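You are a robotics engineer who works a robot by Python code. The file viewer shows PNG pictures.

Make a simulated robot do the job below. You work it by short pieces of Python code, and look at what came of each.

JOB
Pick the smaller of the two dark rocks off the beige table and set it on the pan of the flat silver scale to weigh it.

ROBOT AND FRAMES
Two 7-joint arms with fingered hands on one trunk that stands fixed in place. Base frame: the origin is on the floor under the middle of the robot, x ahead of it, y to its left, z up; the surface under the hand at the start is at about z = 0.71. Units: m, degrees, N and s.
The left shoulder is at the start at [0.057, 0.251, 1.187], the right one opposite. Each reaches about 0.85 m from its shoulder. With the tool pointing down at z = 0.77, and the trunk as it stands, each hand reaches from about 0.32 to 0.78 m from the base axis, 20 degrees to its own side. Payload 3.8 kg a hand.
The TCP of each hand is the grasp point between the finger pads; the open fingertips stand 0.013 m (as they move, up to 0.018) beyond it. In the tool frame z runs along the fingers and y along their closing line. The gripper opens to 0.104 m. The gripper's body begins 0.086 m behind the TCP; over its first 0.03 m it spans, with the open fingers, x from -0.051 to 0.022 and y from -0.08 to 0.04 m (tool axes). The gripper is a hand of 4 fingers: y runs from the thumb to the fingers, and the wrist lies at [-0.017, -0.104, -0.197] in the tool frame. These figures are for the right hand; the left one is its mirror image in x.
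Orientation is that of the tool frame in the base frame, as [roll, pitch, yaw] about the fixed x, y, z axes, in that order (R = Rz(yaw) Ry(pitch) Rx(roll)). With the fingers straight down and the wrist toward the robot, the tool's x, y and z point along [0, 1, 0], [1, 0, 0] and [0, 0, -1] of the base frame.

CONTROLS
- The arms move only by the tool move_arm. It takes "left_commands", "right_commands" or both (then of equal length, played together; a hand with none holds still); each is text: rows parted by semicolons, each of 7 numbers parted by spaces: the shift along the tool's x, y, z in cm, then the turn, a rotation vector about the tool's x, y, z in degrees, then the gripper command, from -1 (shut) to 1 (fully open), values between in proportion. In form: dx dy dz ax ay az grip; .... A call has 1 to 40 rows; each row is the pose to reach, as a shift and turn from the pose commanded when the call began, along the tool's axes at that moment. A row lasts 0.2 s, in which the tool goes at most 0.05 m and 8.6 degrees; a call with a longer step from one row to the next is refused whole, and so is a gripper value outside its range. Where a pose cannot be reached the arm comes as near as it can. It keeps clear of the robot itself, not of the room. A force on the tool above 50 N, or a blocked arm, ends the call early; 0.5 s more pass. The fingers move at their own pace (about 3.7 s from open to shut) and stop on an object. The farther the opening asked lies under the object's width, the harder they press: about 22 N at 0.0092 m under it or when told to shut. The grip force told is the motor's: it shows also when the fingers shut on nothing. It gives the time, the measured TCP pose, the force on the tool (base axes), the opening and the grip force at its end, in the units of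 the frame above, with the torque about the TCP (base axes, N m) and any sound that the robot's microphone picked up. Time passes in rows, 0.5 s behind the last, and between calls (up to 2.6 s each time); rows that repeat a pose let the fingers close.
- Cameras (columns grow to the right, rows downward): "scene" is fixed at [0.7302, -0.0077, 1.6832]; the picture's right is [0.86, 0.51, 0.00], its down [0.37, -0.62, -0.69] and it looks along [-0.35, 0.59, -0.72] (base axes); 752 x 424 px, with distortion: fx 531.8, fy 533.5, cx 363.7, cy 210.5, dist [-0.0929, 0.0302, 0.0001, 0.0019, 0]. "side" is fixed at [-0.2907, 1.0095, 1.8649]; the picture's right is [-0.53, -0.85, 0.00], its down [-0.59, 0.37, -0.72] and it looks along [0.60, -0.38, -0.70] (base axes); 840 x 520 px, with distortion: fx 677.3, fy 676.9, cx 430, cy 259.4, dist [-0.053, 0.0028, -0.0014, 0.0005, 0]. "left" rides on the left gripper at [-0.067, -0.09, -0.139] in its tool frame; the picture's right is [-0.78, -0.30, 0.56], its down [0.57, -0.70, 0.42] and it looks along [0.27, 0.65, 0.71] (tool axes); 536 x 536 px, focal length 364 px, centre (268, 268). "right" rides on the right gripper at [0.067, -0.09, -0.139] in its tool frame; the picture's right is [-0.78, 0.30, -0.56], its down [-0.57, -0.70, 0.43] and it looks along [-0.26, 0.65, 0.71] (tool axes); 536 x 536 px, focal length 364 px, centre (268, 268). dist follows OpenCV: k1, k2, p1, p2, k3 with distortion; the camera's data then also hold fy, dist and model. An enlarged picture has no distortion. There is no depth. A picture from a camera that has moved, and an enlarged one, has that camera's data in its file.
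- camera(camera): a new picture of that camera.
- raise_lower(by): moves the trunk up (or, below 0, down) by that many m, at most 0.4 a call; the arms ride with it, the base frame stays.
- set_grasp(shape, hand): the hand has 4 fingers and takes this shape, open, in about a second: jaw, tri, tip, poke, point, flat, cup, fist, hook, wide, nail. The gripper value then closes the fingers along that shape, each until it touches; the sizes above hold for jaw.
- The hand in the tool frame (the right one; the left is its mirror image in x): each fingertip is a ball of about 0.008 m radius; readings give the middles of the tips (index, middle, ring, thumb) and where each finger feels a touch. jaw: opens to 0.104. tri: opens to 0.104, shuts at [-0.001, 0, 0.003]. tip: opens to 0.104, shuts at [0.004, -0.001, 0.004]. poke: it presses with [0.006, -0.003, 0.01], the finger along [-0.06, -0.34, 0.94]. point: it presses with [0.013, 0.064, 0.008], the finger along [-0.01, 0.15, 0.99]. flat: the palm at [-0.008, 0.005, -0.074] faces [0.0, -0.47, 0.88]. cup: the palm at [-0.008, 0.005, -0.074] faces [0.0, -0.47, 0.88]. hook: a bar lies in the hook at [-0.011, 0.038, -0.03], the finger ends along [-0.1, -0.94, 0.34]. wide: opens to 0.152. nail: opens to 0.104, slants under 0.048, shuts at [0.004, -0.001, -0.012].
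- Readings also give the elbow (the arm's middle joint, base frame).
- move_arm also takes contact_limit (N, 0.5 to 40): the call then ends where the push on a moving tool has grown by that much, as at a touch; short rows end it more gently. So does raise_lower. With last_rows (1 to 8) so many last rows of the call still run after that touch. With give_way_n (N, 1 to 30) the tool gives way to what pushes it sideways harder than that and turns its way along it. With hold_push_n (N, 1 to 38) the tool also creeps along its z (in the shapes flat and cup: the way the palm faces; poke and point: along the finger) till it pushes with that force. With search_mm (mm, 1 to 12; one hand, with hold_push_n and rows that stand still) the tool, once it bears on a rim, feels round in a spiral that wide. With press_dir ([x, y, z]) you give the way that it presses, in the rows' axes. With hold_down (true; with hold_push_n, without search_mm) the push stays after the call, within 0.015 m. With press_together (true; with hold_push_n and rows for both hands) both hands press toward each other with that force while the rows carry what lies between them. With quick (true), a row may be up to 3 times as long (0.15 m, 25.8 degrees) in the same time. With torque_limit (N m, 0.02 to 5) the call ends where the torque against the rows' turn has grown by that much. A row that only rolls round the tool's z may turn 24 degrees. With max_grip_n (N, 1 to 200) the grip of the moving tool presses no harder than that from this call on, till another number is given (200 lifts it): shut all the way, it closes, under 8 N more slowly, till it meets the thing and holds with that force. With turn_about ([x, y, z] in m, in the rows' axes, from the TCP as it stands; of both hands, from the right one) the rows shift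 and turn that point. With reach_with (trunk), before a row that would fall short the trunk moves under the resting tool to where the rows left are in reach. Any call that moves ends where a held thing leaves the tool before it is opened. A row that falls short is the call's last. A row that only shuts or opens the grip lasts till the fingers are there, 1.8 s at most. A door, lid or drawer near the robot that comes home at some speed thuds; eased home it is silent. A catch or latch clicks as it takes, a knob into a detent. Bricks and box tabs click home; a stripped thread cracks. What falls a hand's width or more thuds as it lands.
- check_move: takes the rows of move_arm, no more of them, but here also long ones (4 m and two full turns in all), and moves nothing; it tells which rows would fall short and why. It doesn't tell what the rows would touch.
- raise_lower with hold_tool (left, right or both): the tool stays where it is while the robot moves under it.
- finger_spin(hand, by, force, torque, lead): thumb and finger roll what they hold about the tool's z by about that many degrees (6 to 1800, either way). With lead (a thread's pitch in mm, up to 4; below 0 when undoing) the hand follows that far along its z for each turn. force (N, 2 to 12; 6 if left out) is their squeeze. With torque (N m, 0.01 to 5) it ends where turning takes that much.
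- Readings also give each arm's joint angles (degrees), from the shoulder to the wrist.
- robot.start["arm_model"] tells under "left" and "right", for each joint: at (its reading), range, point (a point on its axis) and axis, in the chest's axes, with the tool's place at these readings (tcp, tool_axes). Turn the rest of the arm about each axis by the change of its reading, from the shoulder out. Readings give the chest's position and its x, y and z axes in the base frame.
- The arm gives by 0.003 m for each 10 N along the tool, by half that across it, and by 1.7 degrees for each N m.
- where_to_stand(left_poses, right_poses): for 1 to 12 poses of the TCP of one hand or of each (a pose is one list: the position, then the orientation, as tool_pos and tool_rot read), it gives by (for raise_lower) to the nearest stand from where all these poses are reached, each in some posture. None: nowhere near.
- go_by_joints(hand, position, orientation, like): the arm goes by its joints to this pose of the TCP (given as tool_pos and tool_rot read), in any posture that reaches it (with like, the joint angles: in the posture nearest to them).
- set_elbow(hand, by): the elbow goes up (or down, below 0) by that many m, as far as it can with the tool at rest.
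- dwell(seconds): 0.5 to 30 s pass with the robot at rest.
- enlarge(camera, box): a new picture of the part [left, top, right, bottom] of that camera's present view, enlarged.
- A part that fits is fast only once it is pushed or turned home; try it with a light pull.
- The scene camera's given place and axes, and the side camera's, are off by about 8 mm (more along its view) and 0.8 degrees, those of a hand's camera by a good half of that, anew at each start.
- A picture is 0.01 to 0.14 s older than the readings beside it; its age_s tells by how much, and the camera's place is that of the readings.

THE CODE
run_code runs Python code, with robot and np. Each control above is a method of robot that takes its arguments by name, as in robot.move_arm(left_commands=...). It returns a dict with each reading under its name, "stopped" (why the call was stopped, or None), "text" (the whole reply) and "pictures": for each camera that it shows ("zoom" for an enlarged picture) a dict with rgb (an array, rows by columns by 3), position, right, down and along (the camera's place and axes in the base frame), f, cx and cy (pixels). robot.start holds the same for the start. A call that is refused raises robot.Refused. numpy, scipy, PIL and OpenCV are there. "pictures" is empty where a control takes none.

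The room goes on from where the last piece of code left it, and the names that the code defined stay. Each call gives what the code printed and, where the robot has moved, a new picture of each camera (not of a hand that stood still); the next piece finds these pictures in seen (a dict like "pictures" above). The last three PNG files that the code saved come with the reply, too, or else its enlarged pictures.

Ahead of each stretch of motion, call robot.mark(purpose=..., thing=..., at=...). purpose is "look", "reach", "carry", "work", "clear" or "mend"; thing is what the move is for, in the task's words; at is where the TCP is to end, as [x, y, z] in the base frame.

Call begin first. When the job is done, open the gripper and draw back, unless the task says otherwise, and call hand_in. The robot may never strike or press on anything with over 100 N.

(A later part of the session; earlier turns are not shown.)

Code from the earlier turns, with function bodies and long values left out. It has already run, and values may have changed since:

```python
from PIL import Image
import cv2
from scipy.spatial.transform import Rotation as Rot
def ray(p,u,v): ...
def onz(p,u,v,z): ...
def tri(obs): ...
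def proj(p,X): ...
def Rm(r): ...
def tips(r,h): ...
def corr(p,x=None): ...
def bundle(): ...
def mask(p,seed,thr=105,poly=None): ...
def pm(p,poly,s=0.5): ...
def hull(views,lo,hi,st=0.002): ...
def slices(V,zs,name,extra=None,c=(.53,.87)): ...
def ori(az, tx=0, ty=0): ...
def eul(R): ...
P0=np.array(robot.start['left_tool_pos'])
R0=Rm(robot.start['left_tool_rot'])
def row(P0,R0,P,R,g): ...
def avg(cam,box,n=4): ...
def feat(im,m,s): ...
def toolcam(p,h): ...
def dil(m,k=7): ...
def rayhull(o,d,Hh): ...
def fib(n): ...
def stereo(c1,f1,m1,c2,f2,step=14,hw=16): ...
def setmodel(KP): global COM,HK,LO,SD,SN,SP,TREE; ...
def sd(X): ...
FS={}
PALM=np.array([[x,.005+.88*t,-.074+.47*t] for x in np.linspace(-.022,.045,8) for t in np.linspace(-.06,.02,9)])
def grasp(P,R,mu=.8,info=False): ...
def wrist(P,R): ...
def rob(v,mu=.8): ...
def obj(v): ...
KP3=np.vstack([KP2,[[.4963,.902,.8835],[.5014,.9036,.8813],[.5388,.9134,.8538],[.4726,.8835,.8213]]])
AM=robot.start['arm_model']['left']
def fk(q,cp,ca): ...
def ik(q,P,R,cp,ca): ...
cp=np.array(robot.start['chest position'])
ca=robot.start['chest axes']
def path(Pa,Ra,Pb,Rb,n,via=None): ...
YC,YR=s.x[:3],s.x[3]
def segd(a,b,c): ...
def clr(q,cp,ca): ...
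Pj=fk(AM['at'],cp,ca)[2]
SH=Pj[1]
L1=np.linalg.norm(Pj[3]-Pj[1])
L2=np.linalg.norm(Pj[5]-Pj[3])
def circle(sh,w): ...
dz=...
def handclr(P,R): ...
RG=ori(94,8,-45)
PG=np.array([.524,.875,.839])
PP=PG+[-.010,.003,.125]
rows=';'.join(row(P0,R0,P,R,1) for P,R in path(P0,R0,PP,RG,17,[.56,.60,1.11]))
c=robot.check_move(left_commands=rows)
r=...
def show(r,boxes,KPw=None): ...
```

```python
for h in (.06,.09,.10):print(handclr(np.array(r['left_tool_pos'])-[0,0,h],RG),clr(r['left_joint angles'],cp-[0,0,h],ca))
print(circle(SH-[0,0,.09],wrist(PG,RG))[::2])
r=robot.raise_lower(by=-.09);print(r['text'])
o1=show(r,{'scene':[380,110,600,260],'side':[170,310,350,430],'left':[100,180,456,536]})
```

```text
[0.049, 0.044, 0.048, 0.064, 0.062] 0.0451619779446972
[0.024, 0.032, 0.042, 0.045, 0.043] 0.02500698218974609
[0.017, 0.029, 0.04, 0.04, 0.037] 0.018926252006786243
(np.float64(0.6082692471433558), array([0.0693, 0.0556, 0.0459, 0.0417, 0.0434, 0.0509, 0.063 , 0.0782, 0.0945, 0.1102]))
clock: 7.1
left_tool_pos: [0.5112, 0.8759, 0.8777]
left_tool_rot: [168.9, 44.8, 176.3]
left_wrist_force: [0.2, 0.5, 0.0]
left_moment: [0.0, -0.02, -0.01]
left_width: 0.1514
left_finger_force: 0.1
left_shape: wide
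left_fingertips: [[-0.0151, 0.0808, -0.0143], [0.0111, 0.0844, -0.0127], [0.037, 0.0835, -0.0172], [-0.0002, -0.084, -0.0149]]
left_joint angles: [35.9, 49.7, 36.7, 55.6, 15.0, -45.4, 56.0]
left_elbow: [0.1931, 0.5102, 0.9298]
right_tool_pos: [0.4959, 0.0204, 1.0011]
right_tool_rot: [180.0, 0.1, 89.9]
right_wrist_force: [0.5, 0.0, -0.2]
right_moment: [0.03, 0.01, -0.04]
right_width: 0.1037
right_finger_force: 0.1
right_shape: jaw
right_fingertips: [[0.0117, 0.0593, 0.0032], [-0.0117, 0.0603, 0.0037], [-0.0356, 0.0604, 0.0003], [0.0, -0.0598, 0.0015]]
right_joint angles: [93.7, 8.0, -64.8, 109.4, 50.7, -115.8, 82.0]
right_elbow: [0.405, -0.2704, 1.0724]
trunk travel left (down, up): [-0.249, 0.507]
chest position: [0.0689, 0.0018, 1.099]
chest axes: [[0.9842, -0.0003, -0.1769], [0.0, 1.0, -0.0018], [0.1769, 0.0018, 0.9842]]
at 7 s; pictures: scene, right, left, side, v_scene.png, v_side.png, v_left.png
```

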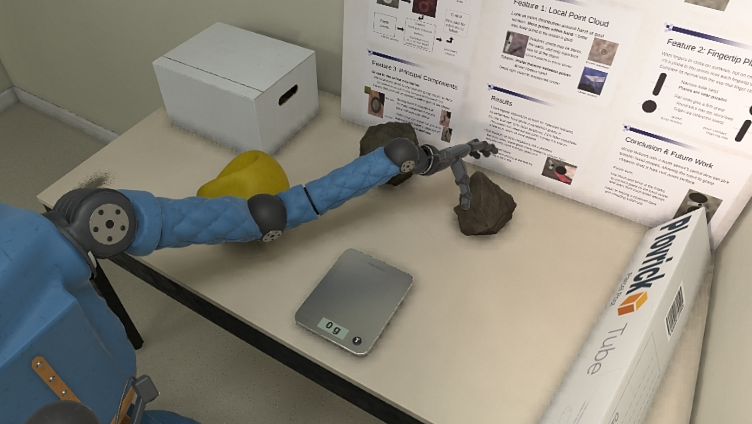

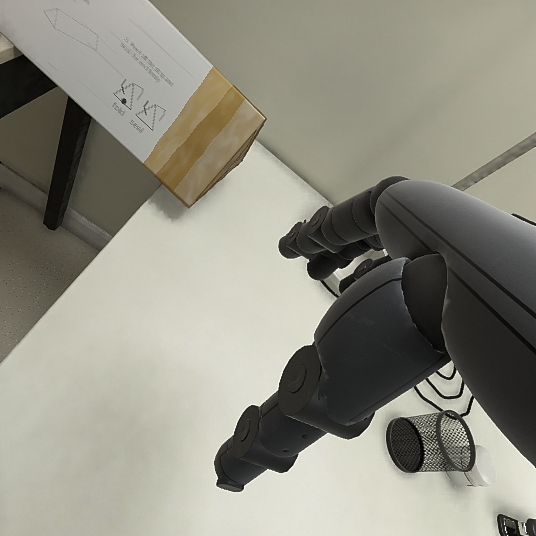

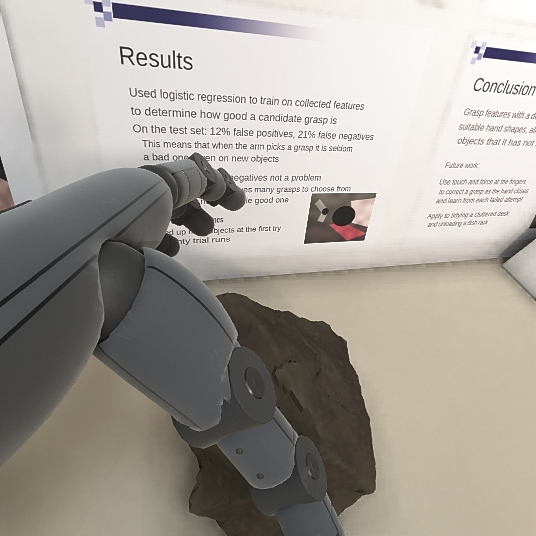

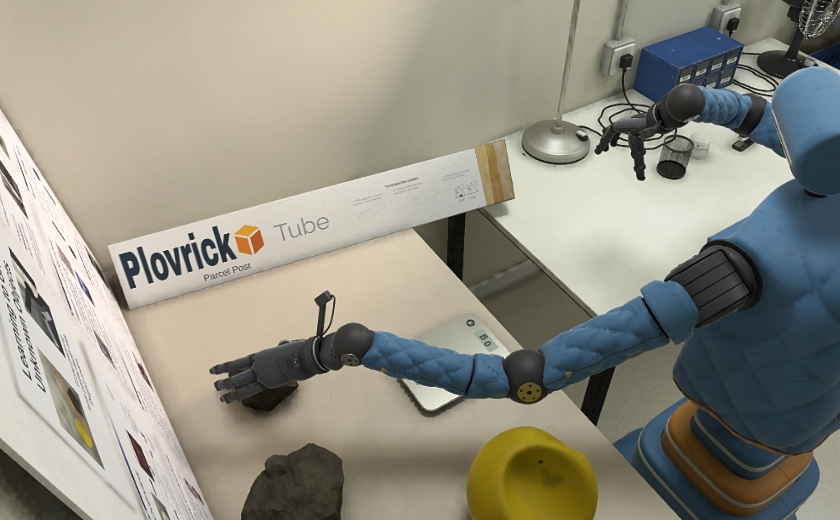

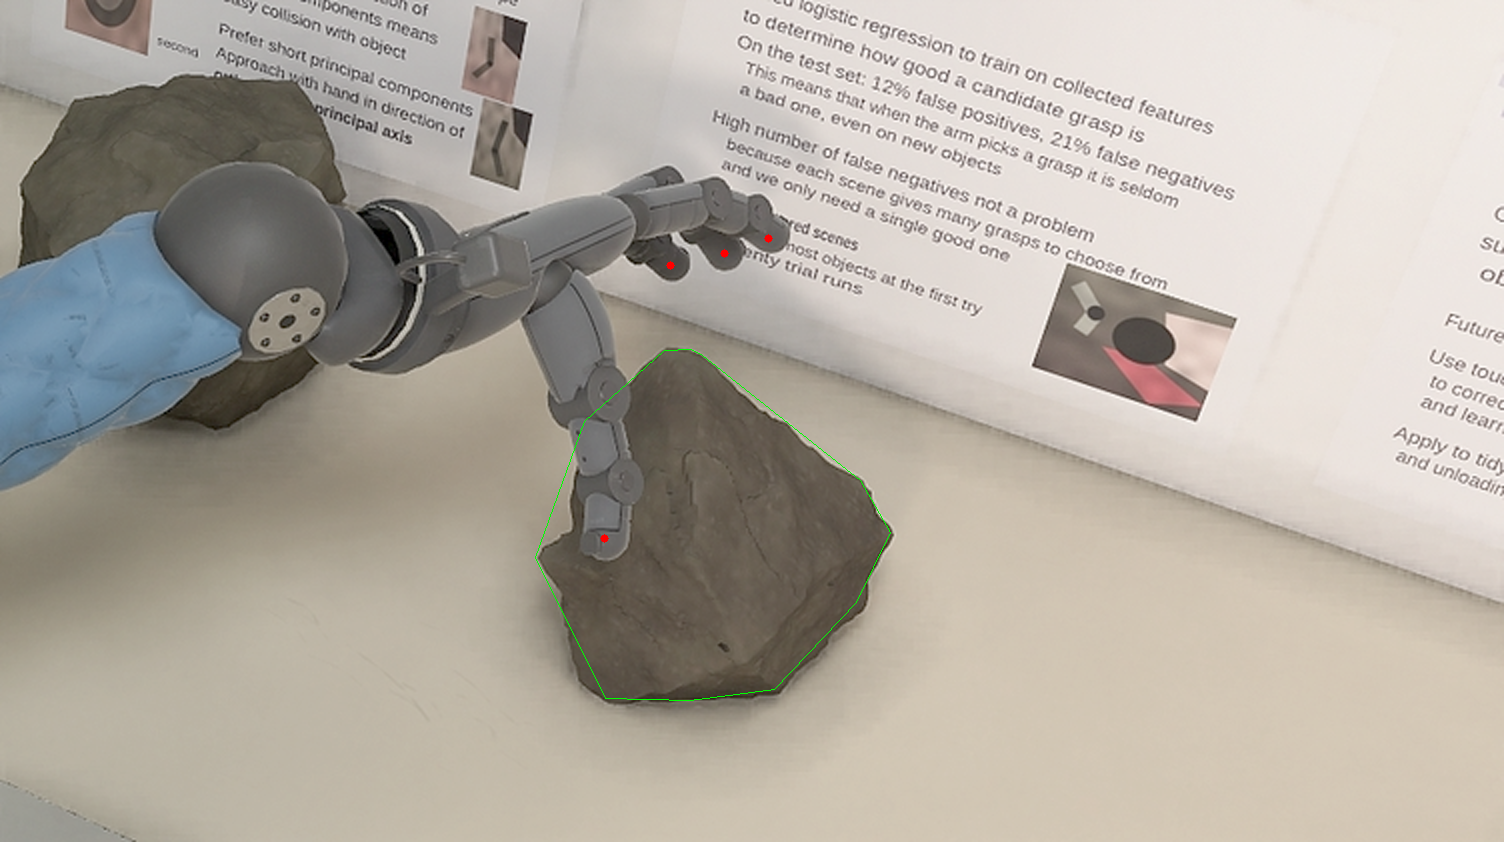

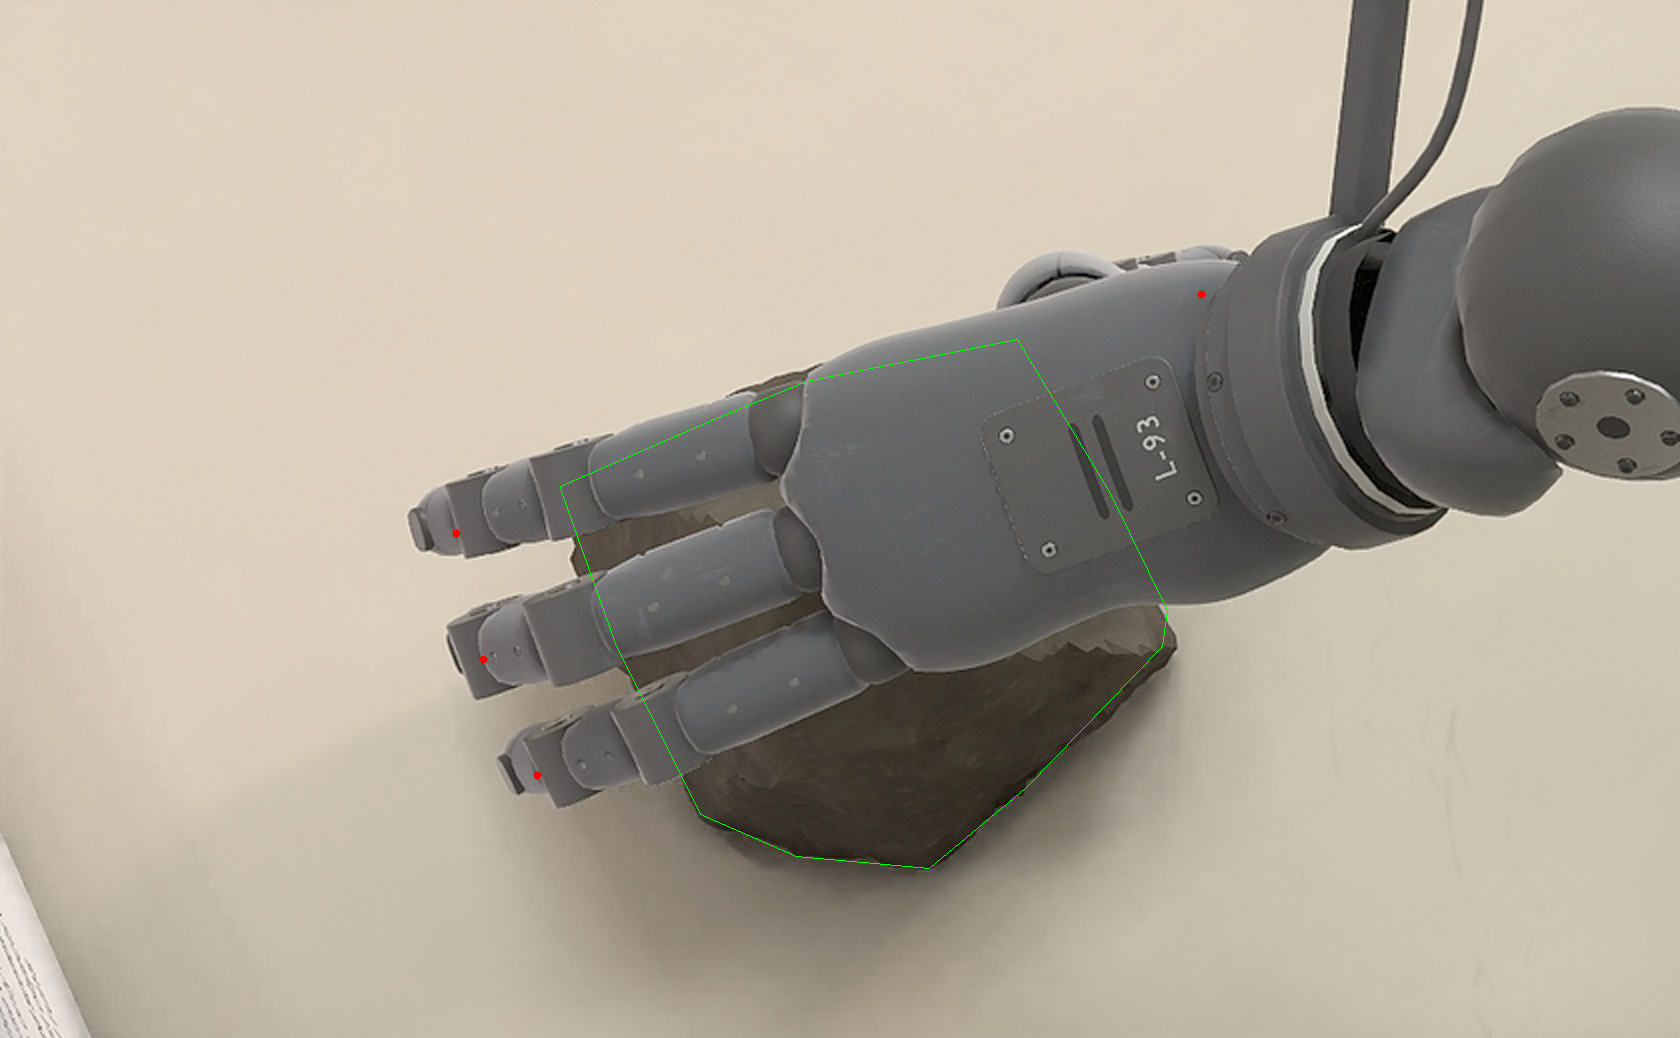

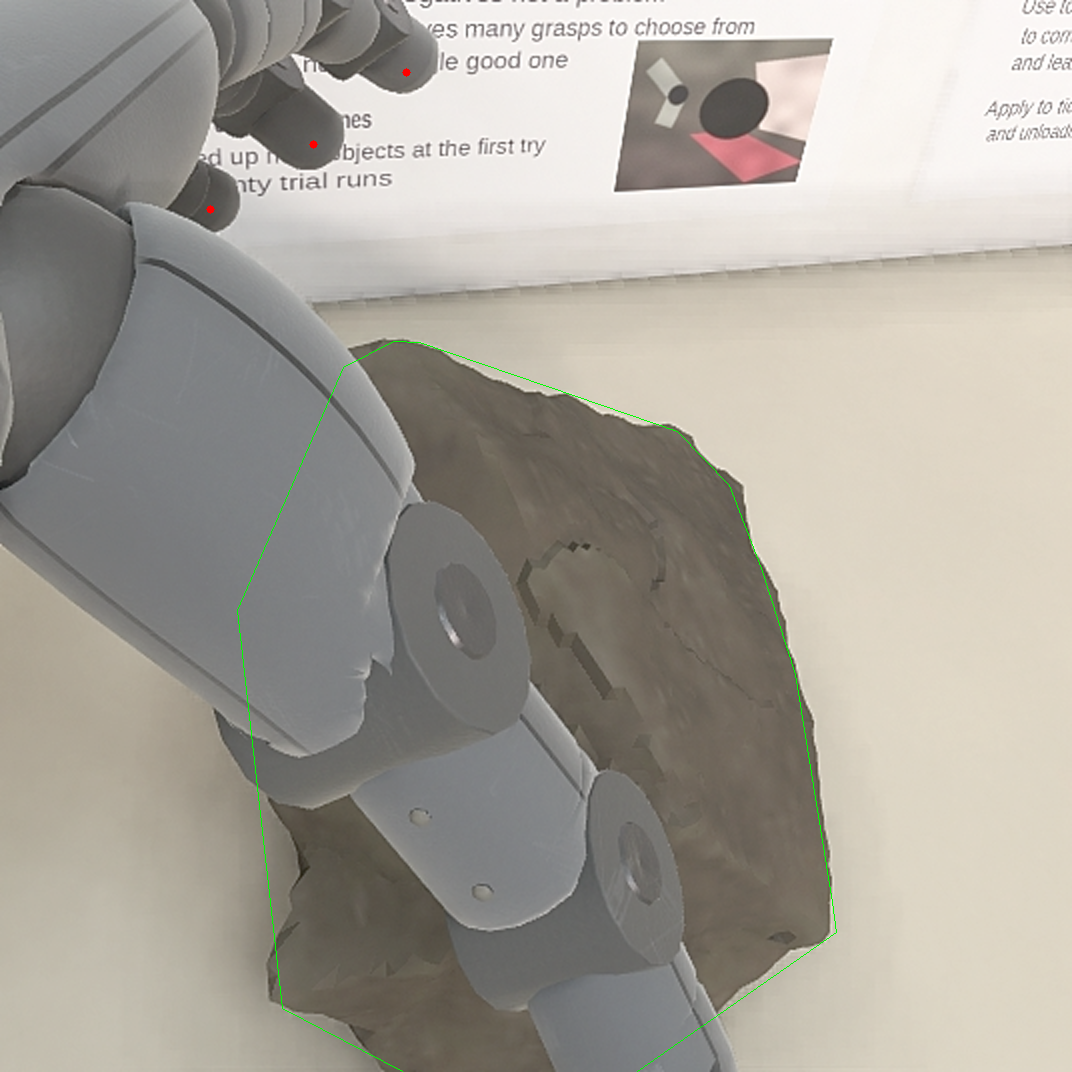

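```python
for v in ([94,8,-45,.524,.875,.839],[94,8,-45,.525,.874,.843],[93,5,-45,.523,.873,.841],[92,3,-45,.521,.872,.839],[92,6,-42,.523,.873,.842],[94,8,-48,.526,.875,.842]):
    v=np.array(v);print(v,rob(v),rob(v,.5),rob(v,1.1));grasp(v[3:],ori(*v[:3]),info=True)
```

```text
[ 94.      8.    -45.      0.524   0.875   0.839] (np.float64(18.31063276630173), np.float64(15.458492617420585)) (np.float64(7.156681479626564), np.float64(1.716353070392704)) (np.float64(27.342932908125686), np.float64(23.68830871575742))
palm 0.0125
i [0.498  0.9023 0.8827] [-0.1272  0.9197  0.3716] seg 5 ang -6.5 clear 0.005
m [0.5196 0.9142 0.8323] [-0.1737  0.9706  0.1666] seg 18 ang 9.0 clear 0.014
r [0.5022 0.9118 0.8154] [-0.2521  0.96    0.1219] seg 18 ang 12.0 clear 0.024
t [0.5248 0.8247 0.8342] [-0.1093 -0.9681  0.2253] seg 16 ang -1.0 clear 0.024
[ 94.      8.    -45.      0.525   0.874   0.843] (np.float64(18.54168731368563), np.float64(16.8910046899102)) (np.float64(6.548839426218932), np.float64(1.8920761108105808)) (np.float64(27.596588617610447), np.float64(25.29388574902713))
palm 0.0149
i [0.4974 0.9023 0.883 ] [0.0715 0.7144 0.6961] seg 5 ang -4.5 clear 0.007
m [0.5203 0.9139 0.8364] [-0.1571  0.9734  0.1669] seg 18 ang 8.5 clear 0.013
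r [0.503  0.9116 0.8196] [-0.2519  0.9593  0.1276] seg 18 ang 11.5 clear 0.024
t [0.5284 0.8242 0.8351] [-0.1087 -0.9709  0.2136] seg 17 ang 0.0 clear 0.027
[ 93.      5.    -45.      0.523   0.873   0.841] (np.float64(16.209918370016542), np.float64(10.381756586377486)) (np.float64(4.5459436743436115), np.float64(-0.0)) (np.float64(24.916281397795082), np.float64(18.074437199653737))
palm 0.0137
i [0.498  0.9023 0.8827] [-0.1467  0.9323  0.3305] seg 5 ang -5.0 clear 0.006
m [0.5192 0.9141 0.8323] [-0.1867  0.9692  0.1606] seg 18 ang 7.5 clear 0.015
r [0.5015 0.9119 0.8157] [-0.2509  0.9603  0.1219] seg 18 ang 10.0 clear 0.026
t [0.5258 0.8244 0.8353] [-0.1241 -0.9487  0.291 ] seg 17 ang 1.0 clear 0.029
[ 92.      3.    -45.      0.521   0.872   0.839] (np.float64(15.239886126188408), np.float64(10.588133706904525)) (np.float64(4.354925341668991), np.float64(-0.0)) (np.float64(23.715013047861408), np.float64(18.726512253674322))
palm 0.0128
i [0.495  0.9013 0.8832] [-0.4163  0.8303  0.3706] seg 4 ang -5.0 clear 0.006
m [0.5183 0.9144 0.8291] [-0.2479  0.9598  0.1317] seg 18 ang 6.5 clear 0.017
r [0.5001 0.9119 0.8123] [-0.2516  0.9596  0.1258] seg 18 ang 9.0 clear 0.028
t [0.5234 0.8247 0.8345] [-0.1547 -0.9237  0.3504] seg 17 ang 2.0 clear 0.030
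[ 92.      6.    -42.      0.523   0.873   0.842] (np.float64(16.40668250352605), np.float64(12.628227051373516)) (np.float64(4.520245279492786), np.float64(0.019311409476164058)) (np.float64(25.402201960283616), np.float64(21.20205147308181))
palm 0.0147
i [0.4993 0.9028 0.8821] [0.0414 0.7588 0.65  ] seg 5 ang -3.5 clear 0.007
m [0.5192 0.9142 0.8343] [-0.1624  0.973   0.1637] seg 18 ang 7.5 clear 0.014
r [0.501  0.9119 0.8184] [-0.2563  0.958   0.1284] seg 18 ang 10.5 clear 0.025
t [0.525  0.8244 0.8351] [-0.1375 -0.9387  0.3161] seg 17 ang 1.0 clear 0.029
[ 94.      8.    -48.      0.526   0.875   0.842] (np.float64(16.057243798318428), np.float64(11.98577516303767)) (np.float64(4.235411313830077), np.float64(-0.0)) (np.float64(24.98597454524316), np.float64(20.70823926416194))
palm 0.0128
i [0.4975 0.9023 0.883 ] [-0.0662  0.8718  0.4853] seg 5 ang -5.5 clear 0.006
m [0.5221 0.9142 0.8352] [-0.1566  0.9738  0.1647] seg 18 ang 9.0 clear 0.014
r [0.5056 0.9128 0.8175] [-0.2532  0.9587  0.1297] seg 18 ang 11.5 clear 0.024
t [0.5269 0.8244 0.8358] [-0.1515 -0.9252  0.3479] seg 16 ang -1.0 clear 0.025
at 7 s; pictures: none, as the robot has not moved
```

```python
def cur(r): return np.array(r['left_tool_pos']),Rm(r['left_tool_rot'])
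def brief(r):
    print('\n'.join(l for l in r['text'].split('\n') if not l.startswith('right')));print('stopped',r['stopped'])
PG=np.array([.525,.875,.840])
Pa,Ra=cur(r)
rows=';'.join(row(Pa,Ra,P,R,1) for P,R in path(Pa,Ra,PG,RG,6))
robot.mark(purpose='reach',thing='the smaller dark rock',at=PG.tolist())
r=robot.move_arm(left_commands=rows,contact_limit=5);brief(r)
if r['stopped'] is None:
    r=robot.move_arm(left_commands='0 0 0 0 0 0 -1;0 0 0 0 0 0 -1');brief(r)
o1=show(r,{'scene':[380,120,600,260],'side':[170,310,350,430],'left':[80,140,456,516]})
```

```text
clock: 9.1
left_tool_pos: [0.5249, 0.8768, 0.8368]
left_tool_rot: [168.4, 44.4, 176.0]
left_wrist_force: [1.0, 0.3, 0.5]
left_moment: [-0.02, 0.0, 0.0]
left_width: 0.1514
left_finger_force: 0.1
left_shape: wide
left_fingertips: [[-0.0151, 0.0808, -0.0143], [0.0111, 0.0844, -0.0127], [0.037, 0.0835, -0.0172], [-0.0002, -0.084, -0.0149]]
left_joint angles: [38.6, 48.1, 34.3, 47.8, 13.1, -37.9, 55.8]
left_elbow: [0.2028, 0.5026, 0.9284]
left joints allow a turn about the tool's z of: [20.0, -40.0]
trunk travel left (down, up): [-0.249, 0.507]
chest position: [0.0702, 0.0018, 1.0961]
chest axes: [[0.9841, -0.0003, -0.1777], [0.0, 1.0, -0.002], [0.1777, 0.002, 0.9841]]
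stopped None
clock: 12.6
left_tool_pos: [0.5242, 0.8757, 0.8409]
left_tool_rot: [169.4, 44.2, 175.9]
left_wrist_force: [-4.2, 1.3, 3.7]
left_mean force: [-0.57, 2.43, 1.33]
left_moment: [-0.4, 0.04, -0.27]
left_width: 0.0872
left_finger_force: 21.7
left_shape: wide
left_fingertips: [[-0.0111, 0.0463, 0.0048], [0.0109, 0.0482, 0.0041], [0.0331, 0.0428, -0.0004], [0.0, -0.055, 0.0033]]
left_touch: [[-0.0112, 0.0395, 0.0066], [0.0107, 0.0419, 0.0047], [0.0321, 0.0372, 0.0014], [0.0005, -0.0504, 0.0037]]
left_joint angles: [39.0, 48.9, 33.9, 47.2, 15.1, -38.7, 54.2]
left_elbow: [0.2006, 0.5017, 0.9318]
left joints allow a turn about the tool's z of: [20.0, -40.0]
trunk travel left (down, up): [-0.249, 0.507]
chest position: [0.068, 0.0018, 1.098]
chest axes: [[0.9842, -0.0003, -0.177], [0.0, 1.0, -0.0017], [0.177, 0.0017, 0.9842]]
stopped None
at 13 s; pictures: scene, left, side, v_scene.png, v_side.png, v_left.png
```

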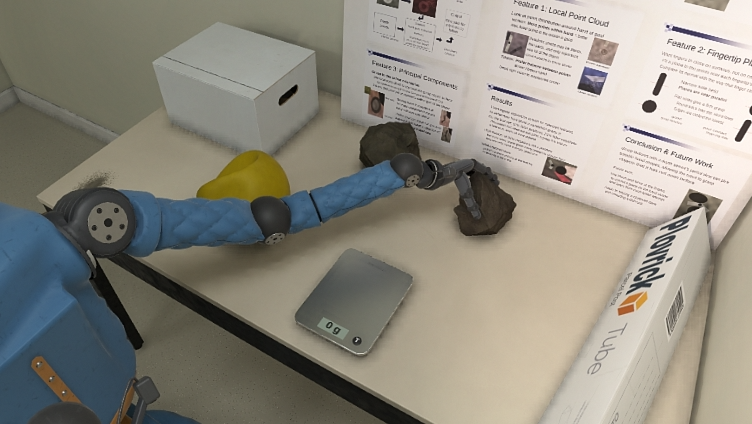

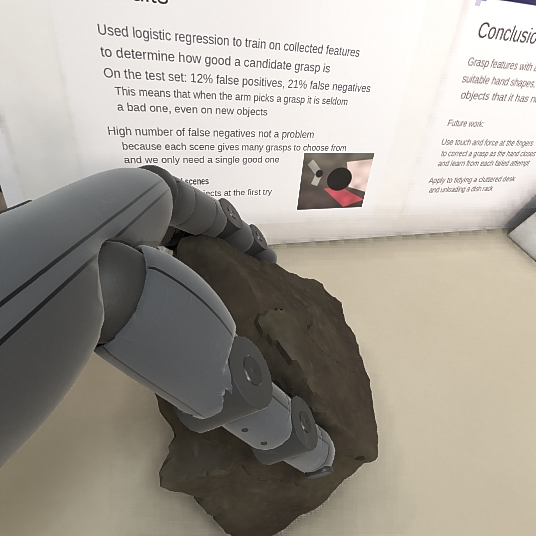

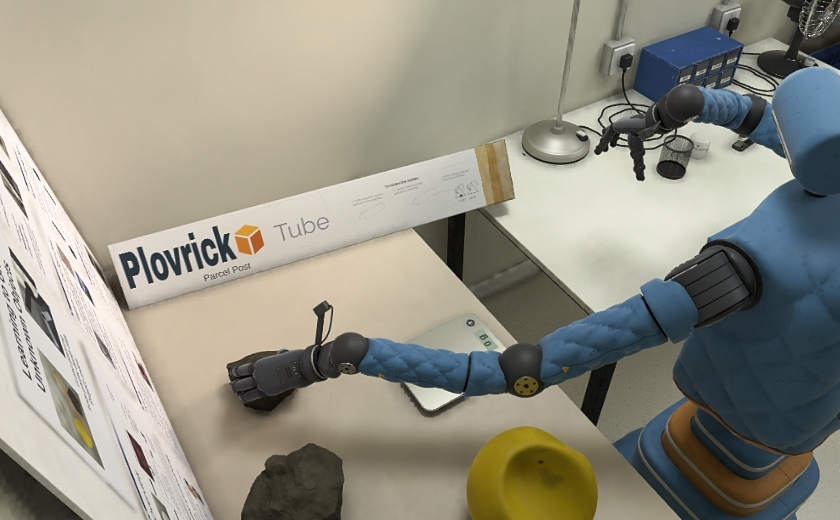

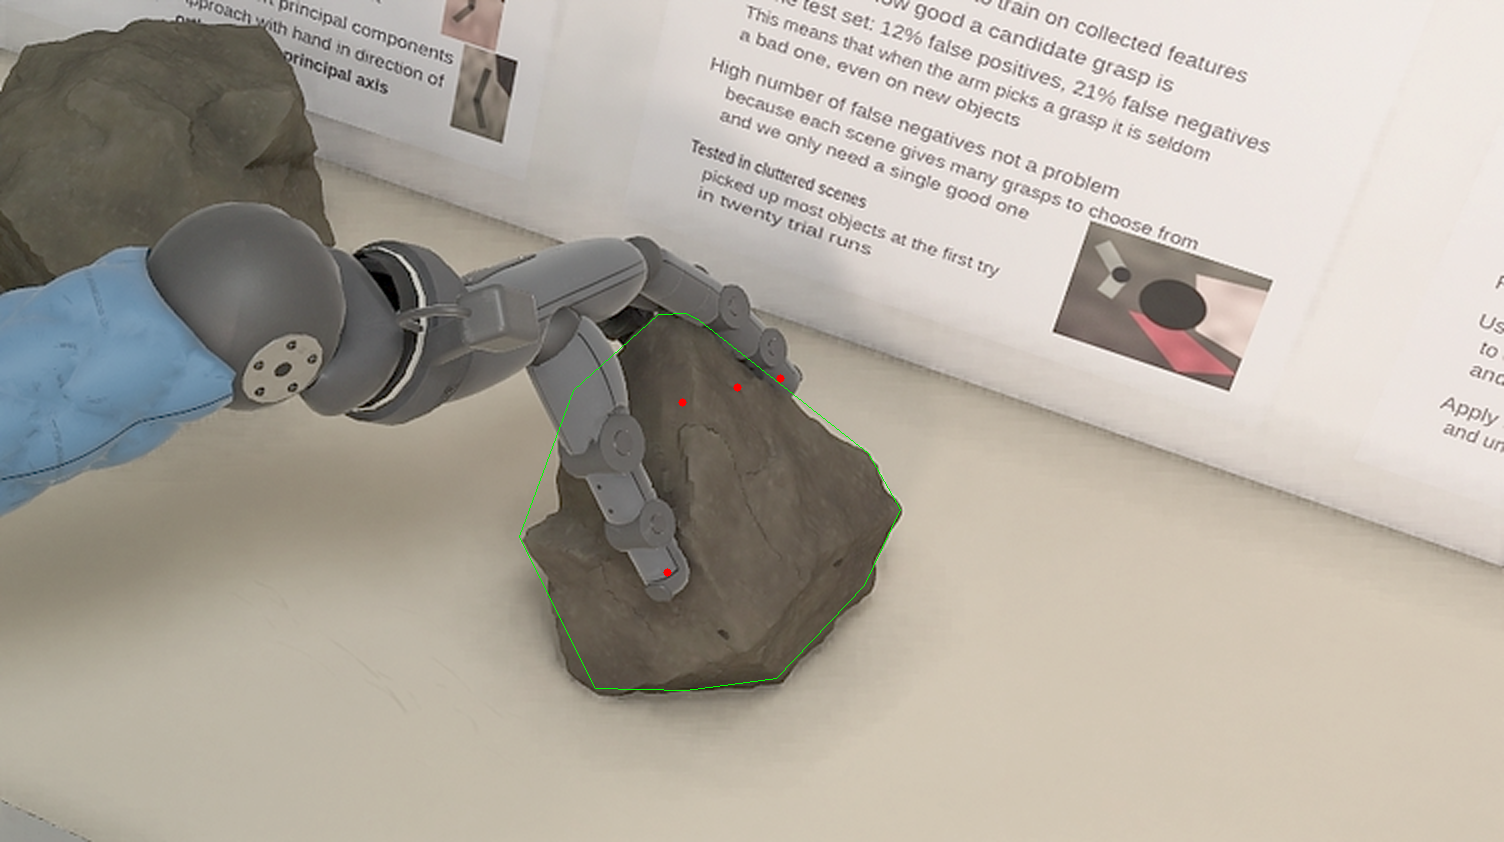

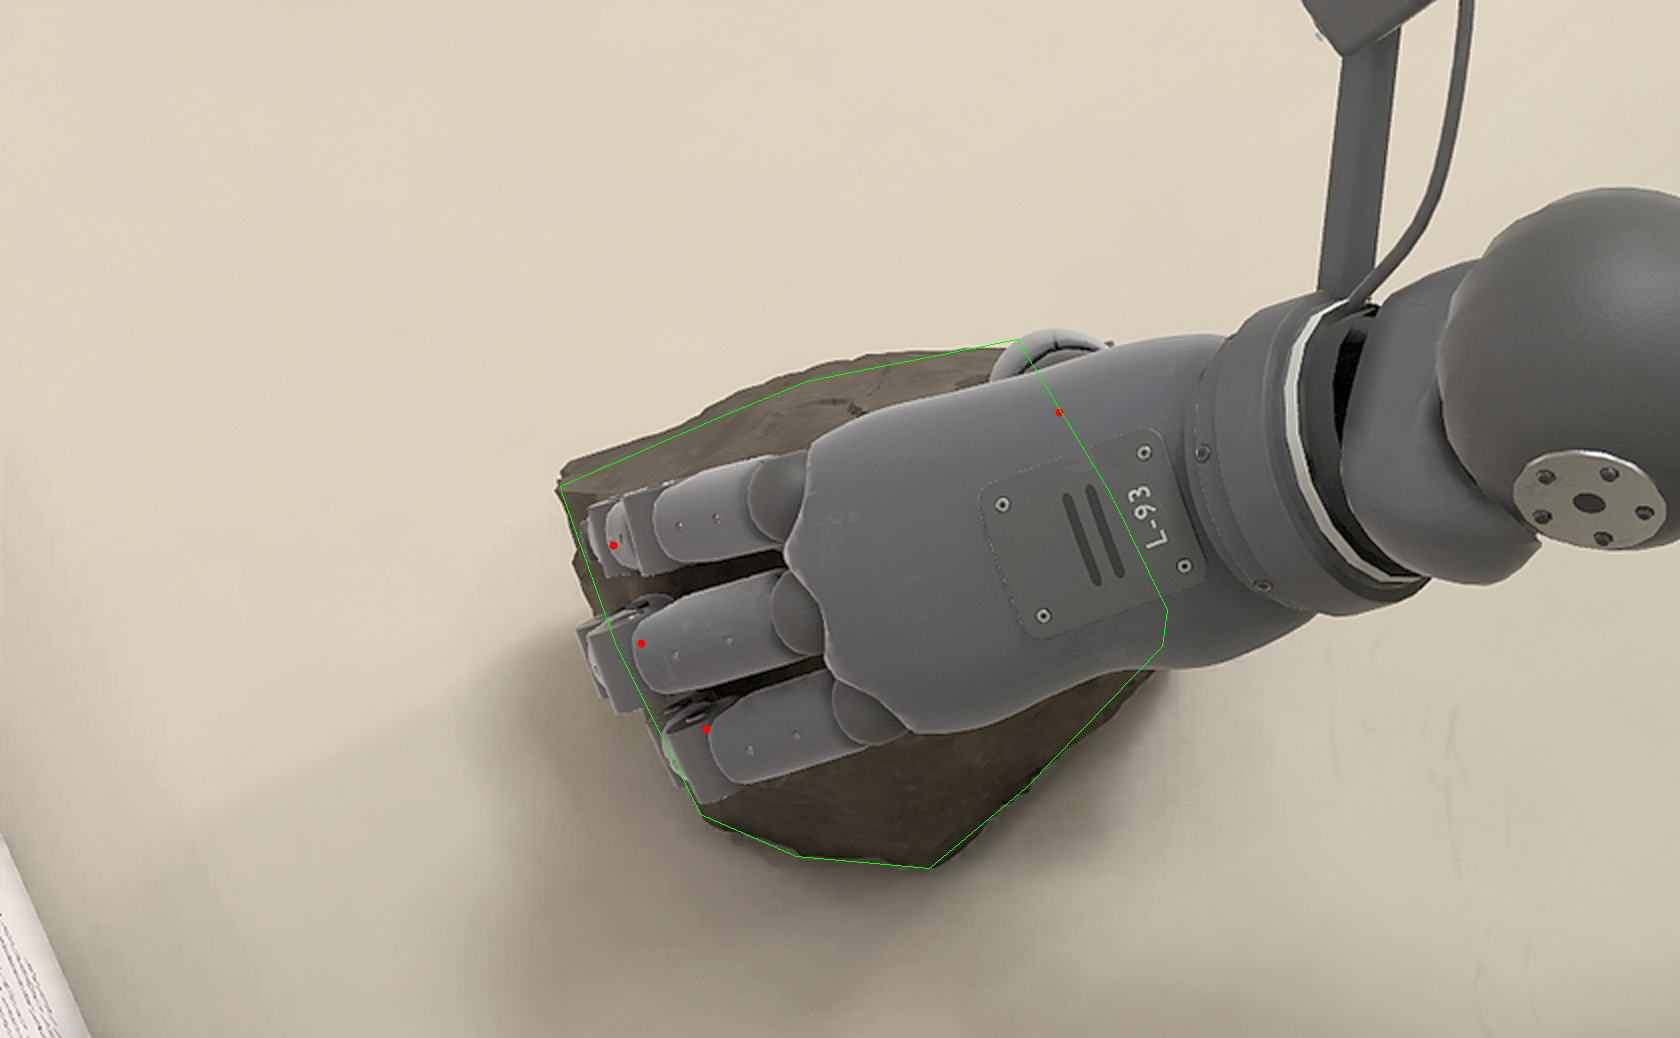

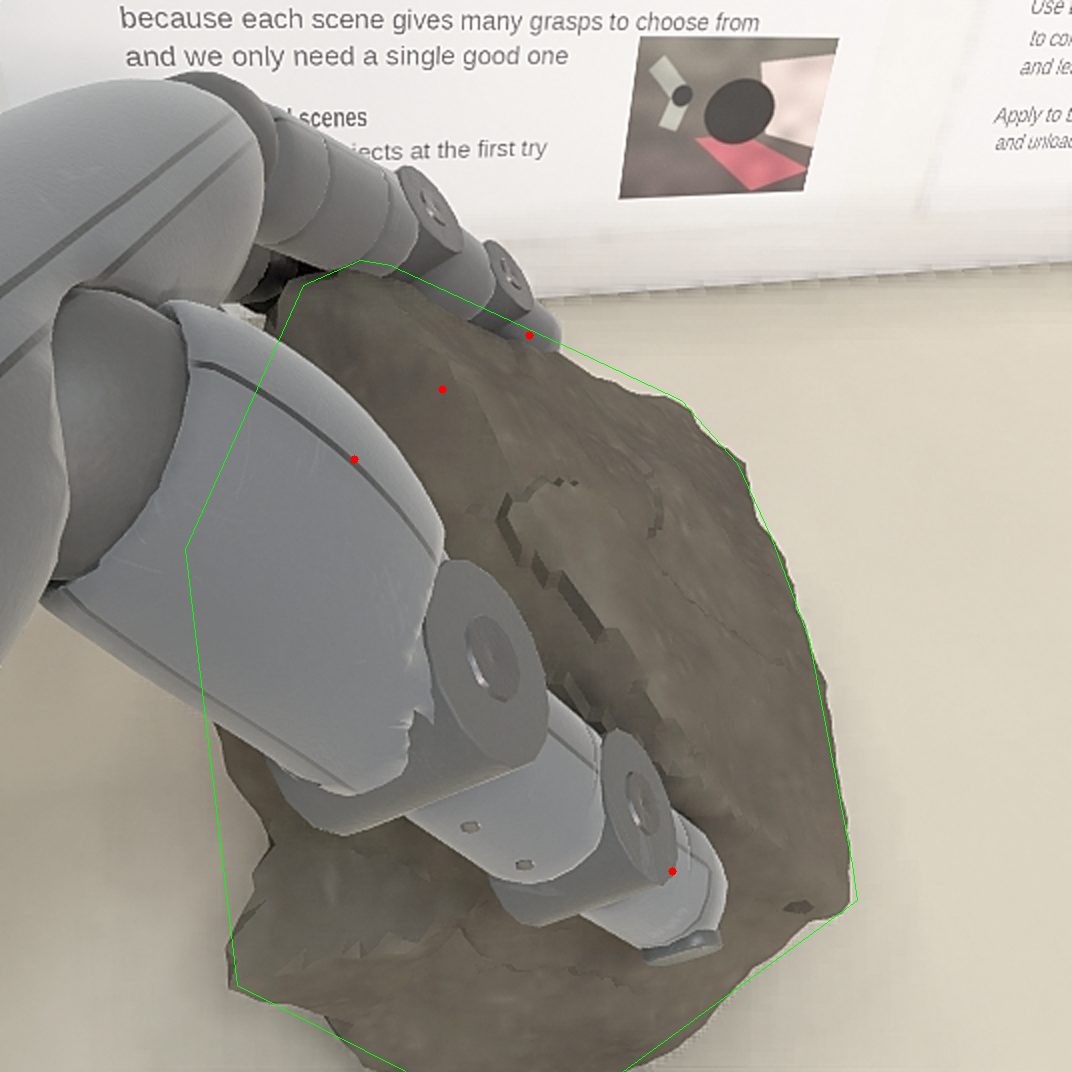

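```python
rg=r;Pg,Rg=cur(r);KT=(KP3-Pg)@Rg;CT=(COM-Pg)@Rg;ref=o1['left']
robot.mark(purpose='carry',thing='the smaller dark rock',at=[.39,.55,.858])
rows=';'.join(row(Pg,Rg,Pg+[0,0,h],Rg,-1) for h in (.002,.005,.009,.014,.019,.022))
r=robot.move_arm(left_commands=rows);brief(r)
def held(r):
    P,R=cur(r);return P+KT@R.T
o1=show(r,{'scene':[380,120,600,260],'side':[170,310,350,430],'left':[80,140,456,516]},held(r))
```

```text
clock: 14.3
left_tool_pos: [0.524, 0.8767, 0.8627]
left_tool_rot: [168.5, 44.4, 175.6]
left_wrist_force: [-2.0, 0.8, 1.6]
left_moment: [-0.16, 0.02, -0.19]
left_width: 0.0831
left_finger_force: 5.2
left_shape: wide
left_fingertips: [[-0.0099, 0.039, 0.0061], [0.0114, 0.0399, 0.0044], [0.0332, 0.0381, 0.0017], [0.0007, -0.0446, 0.0051]]
left_touch: [-, [0.012, 0.0349, 0.005], -, [0.0024, -0.041, 0.0103]]
left_joint angles: [39.1, 49.4, 34.3, 50.4, 14.4, -41.8, 54.9]
left_elbow: [0.201, 0.5064, 0.9341]
left joints allow a turn about the tool's z of: [20.0, -40.0]
trunk travel left (down, up): [-0.249, 0.507]
chest position: [0.0682, 0.002, 1.098]
chest axes: [[0.9842, -0.0003, -0.1772], [-0.0001, 1.0, -0.0019], [0.1772, 0.0018, 0.9842]]
stopped None
at 14 s; pictures: scene, left, side, v_scene.png, v_side.png, v_left.png
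```

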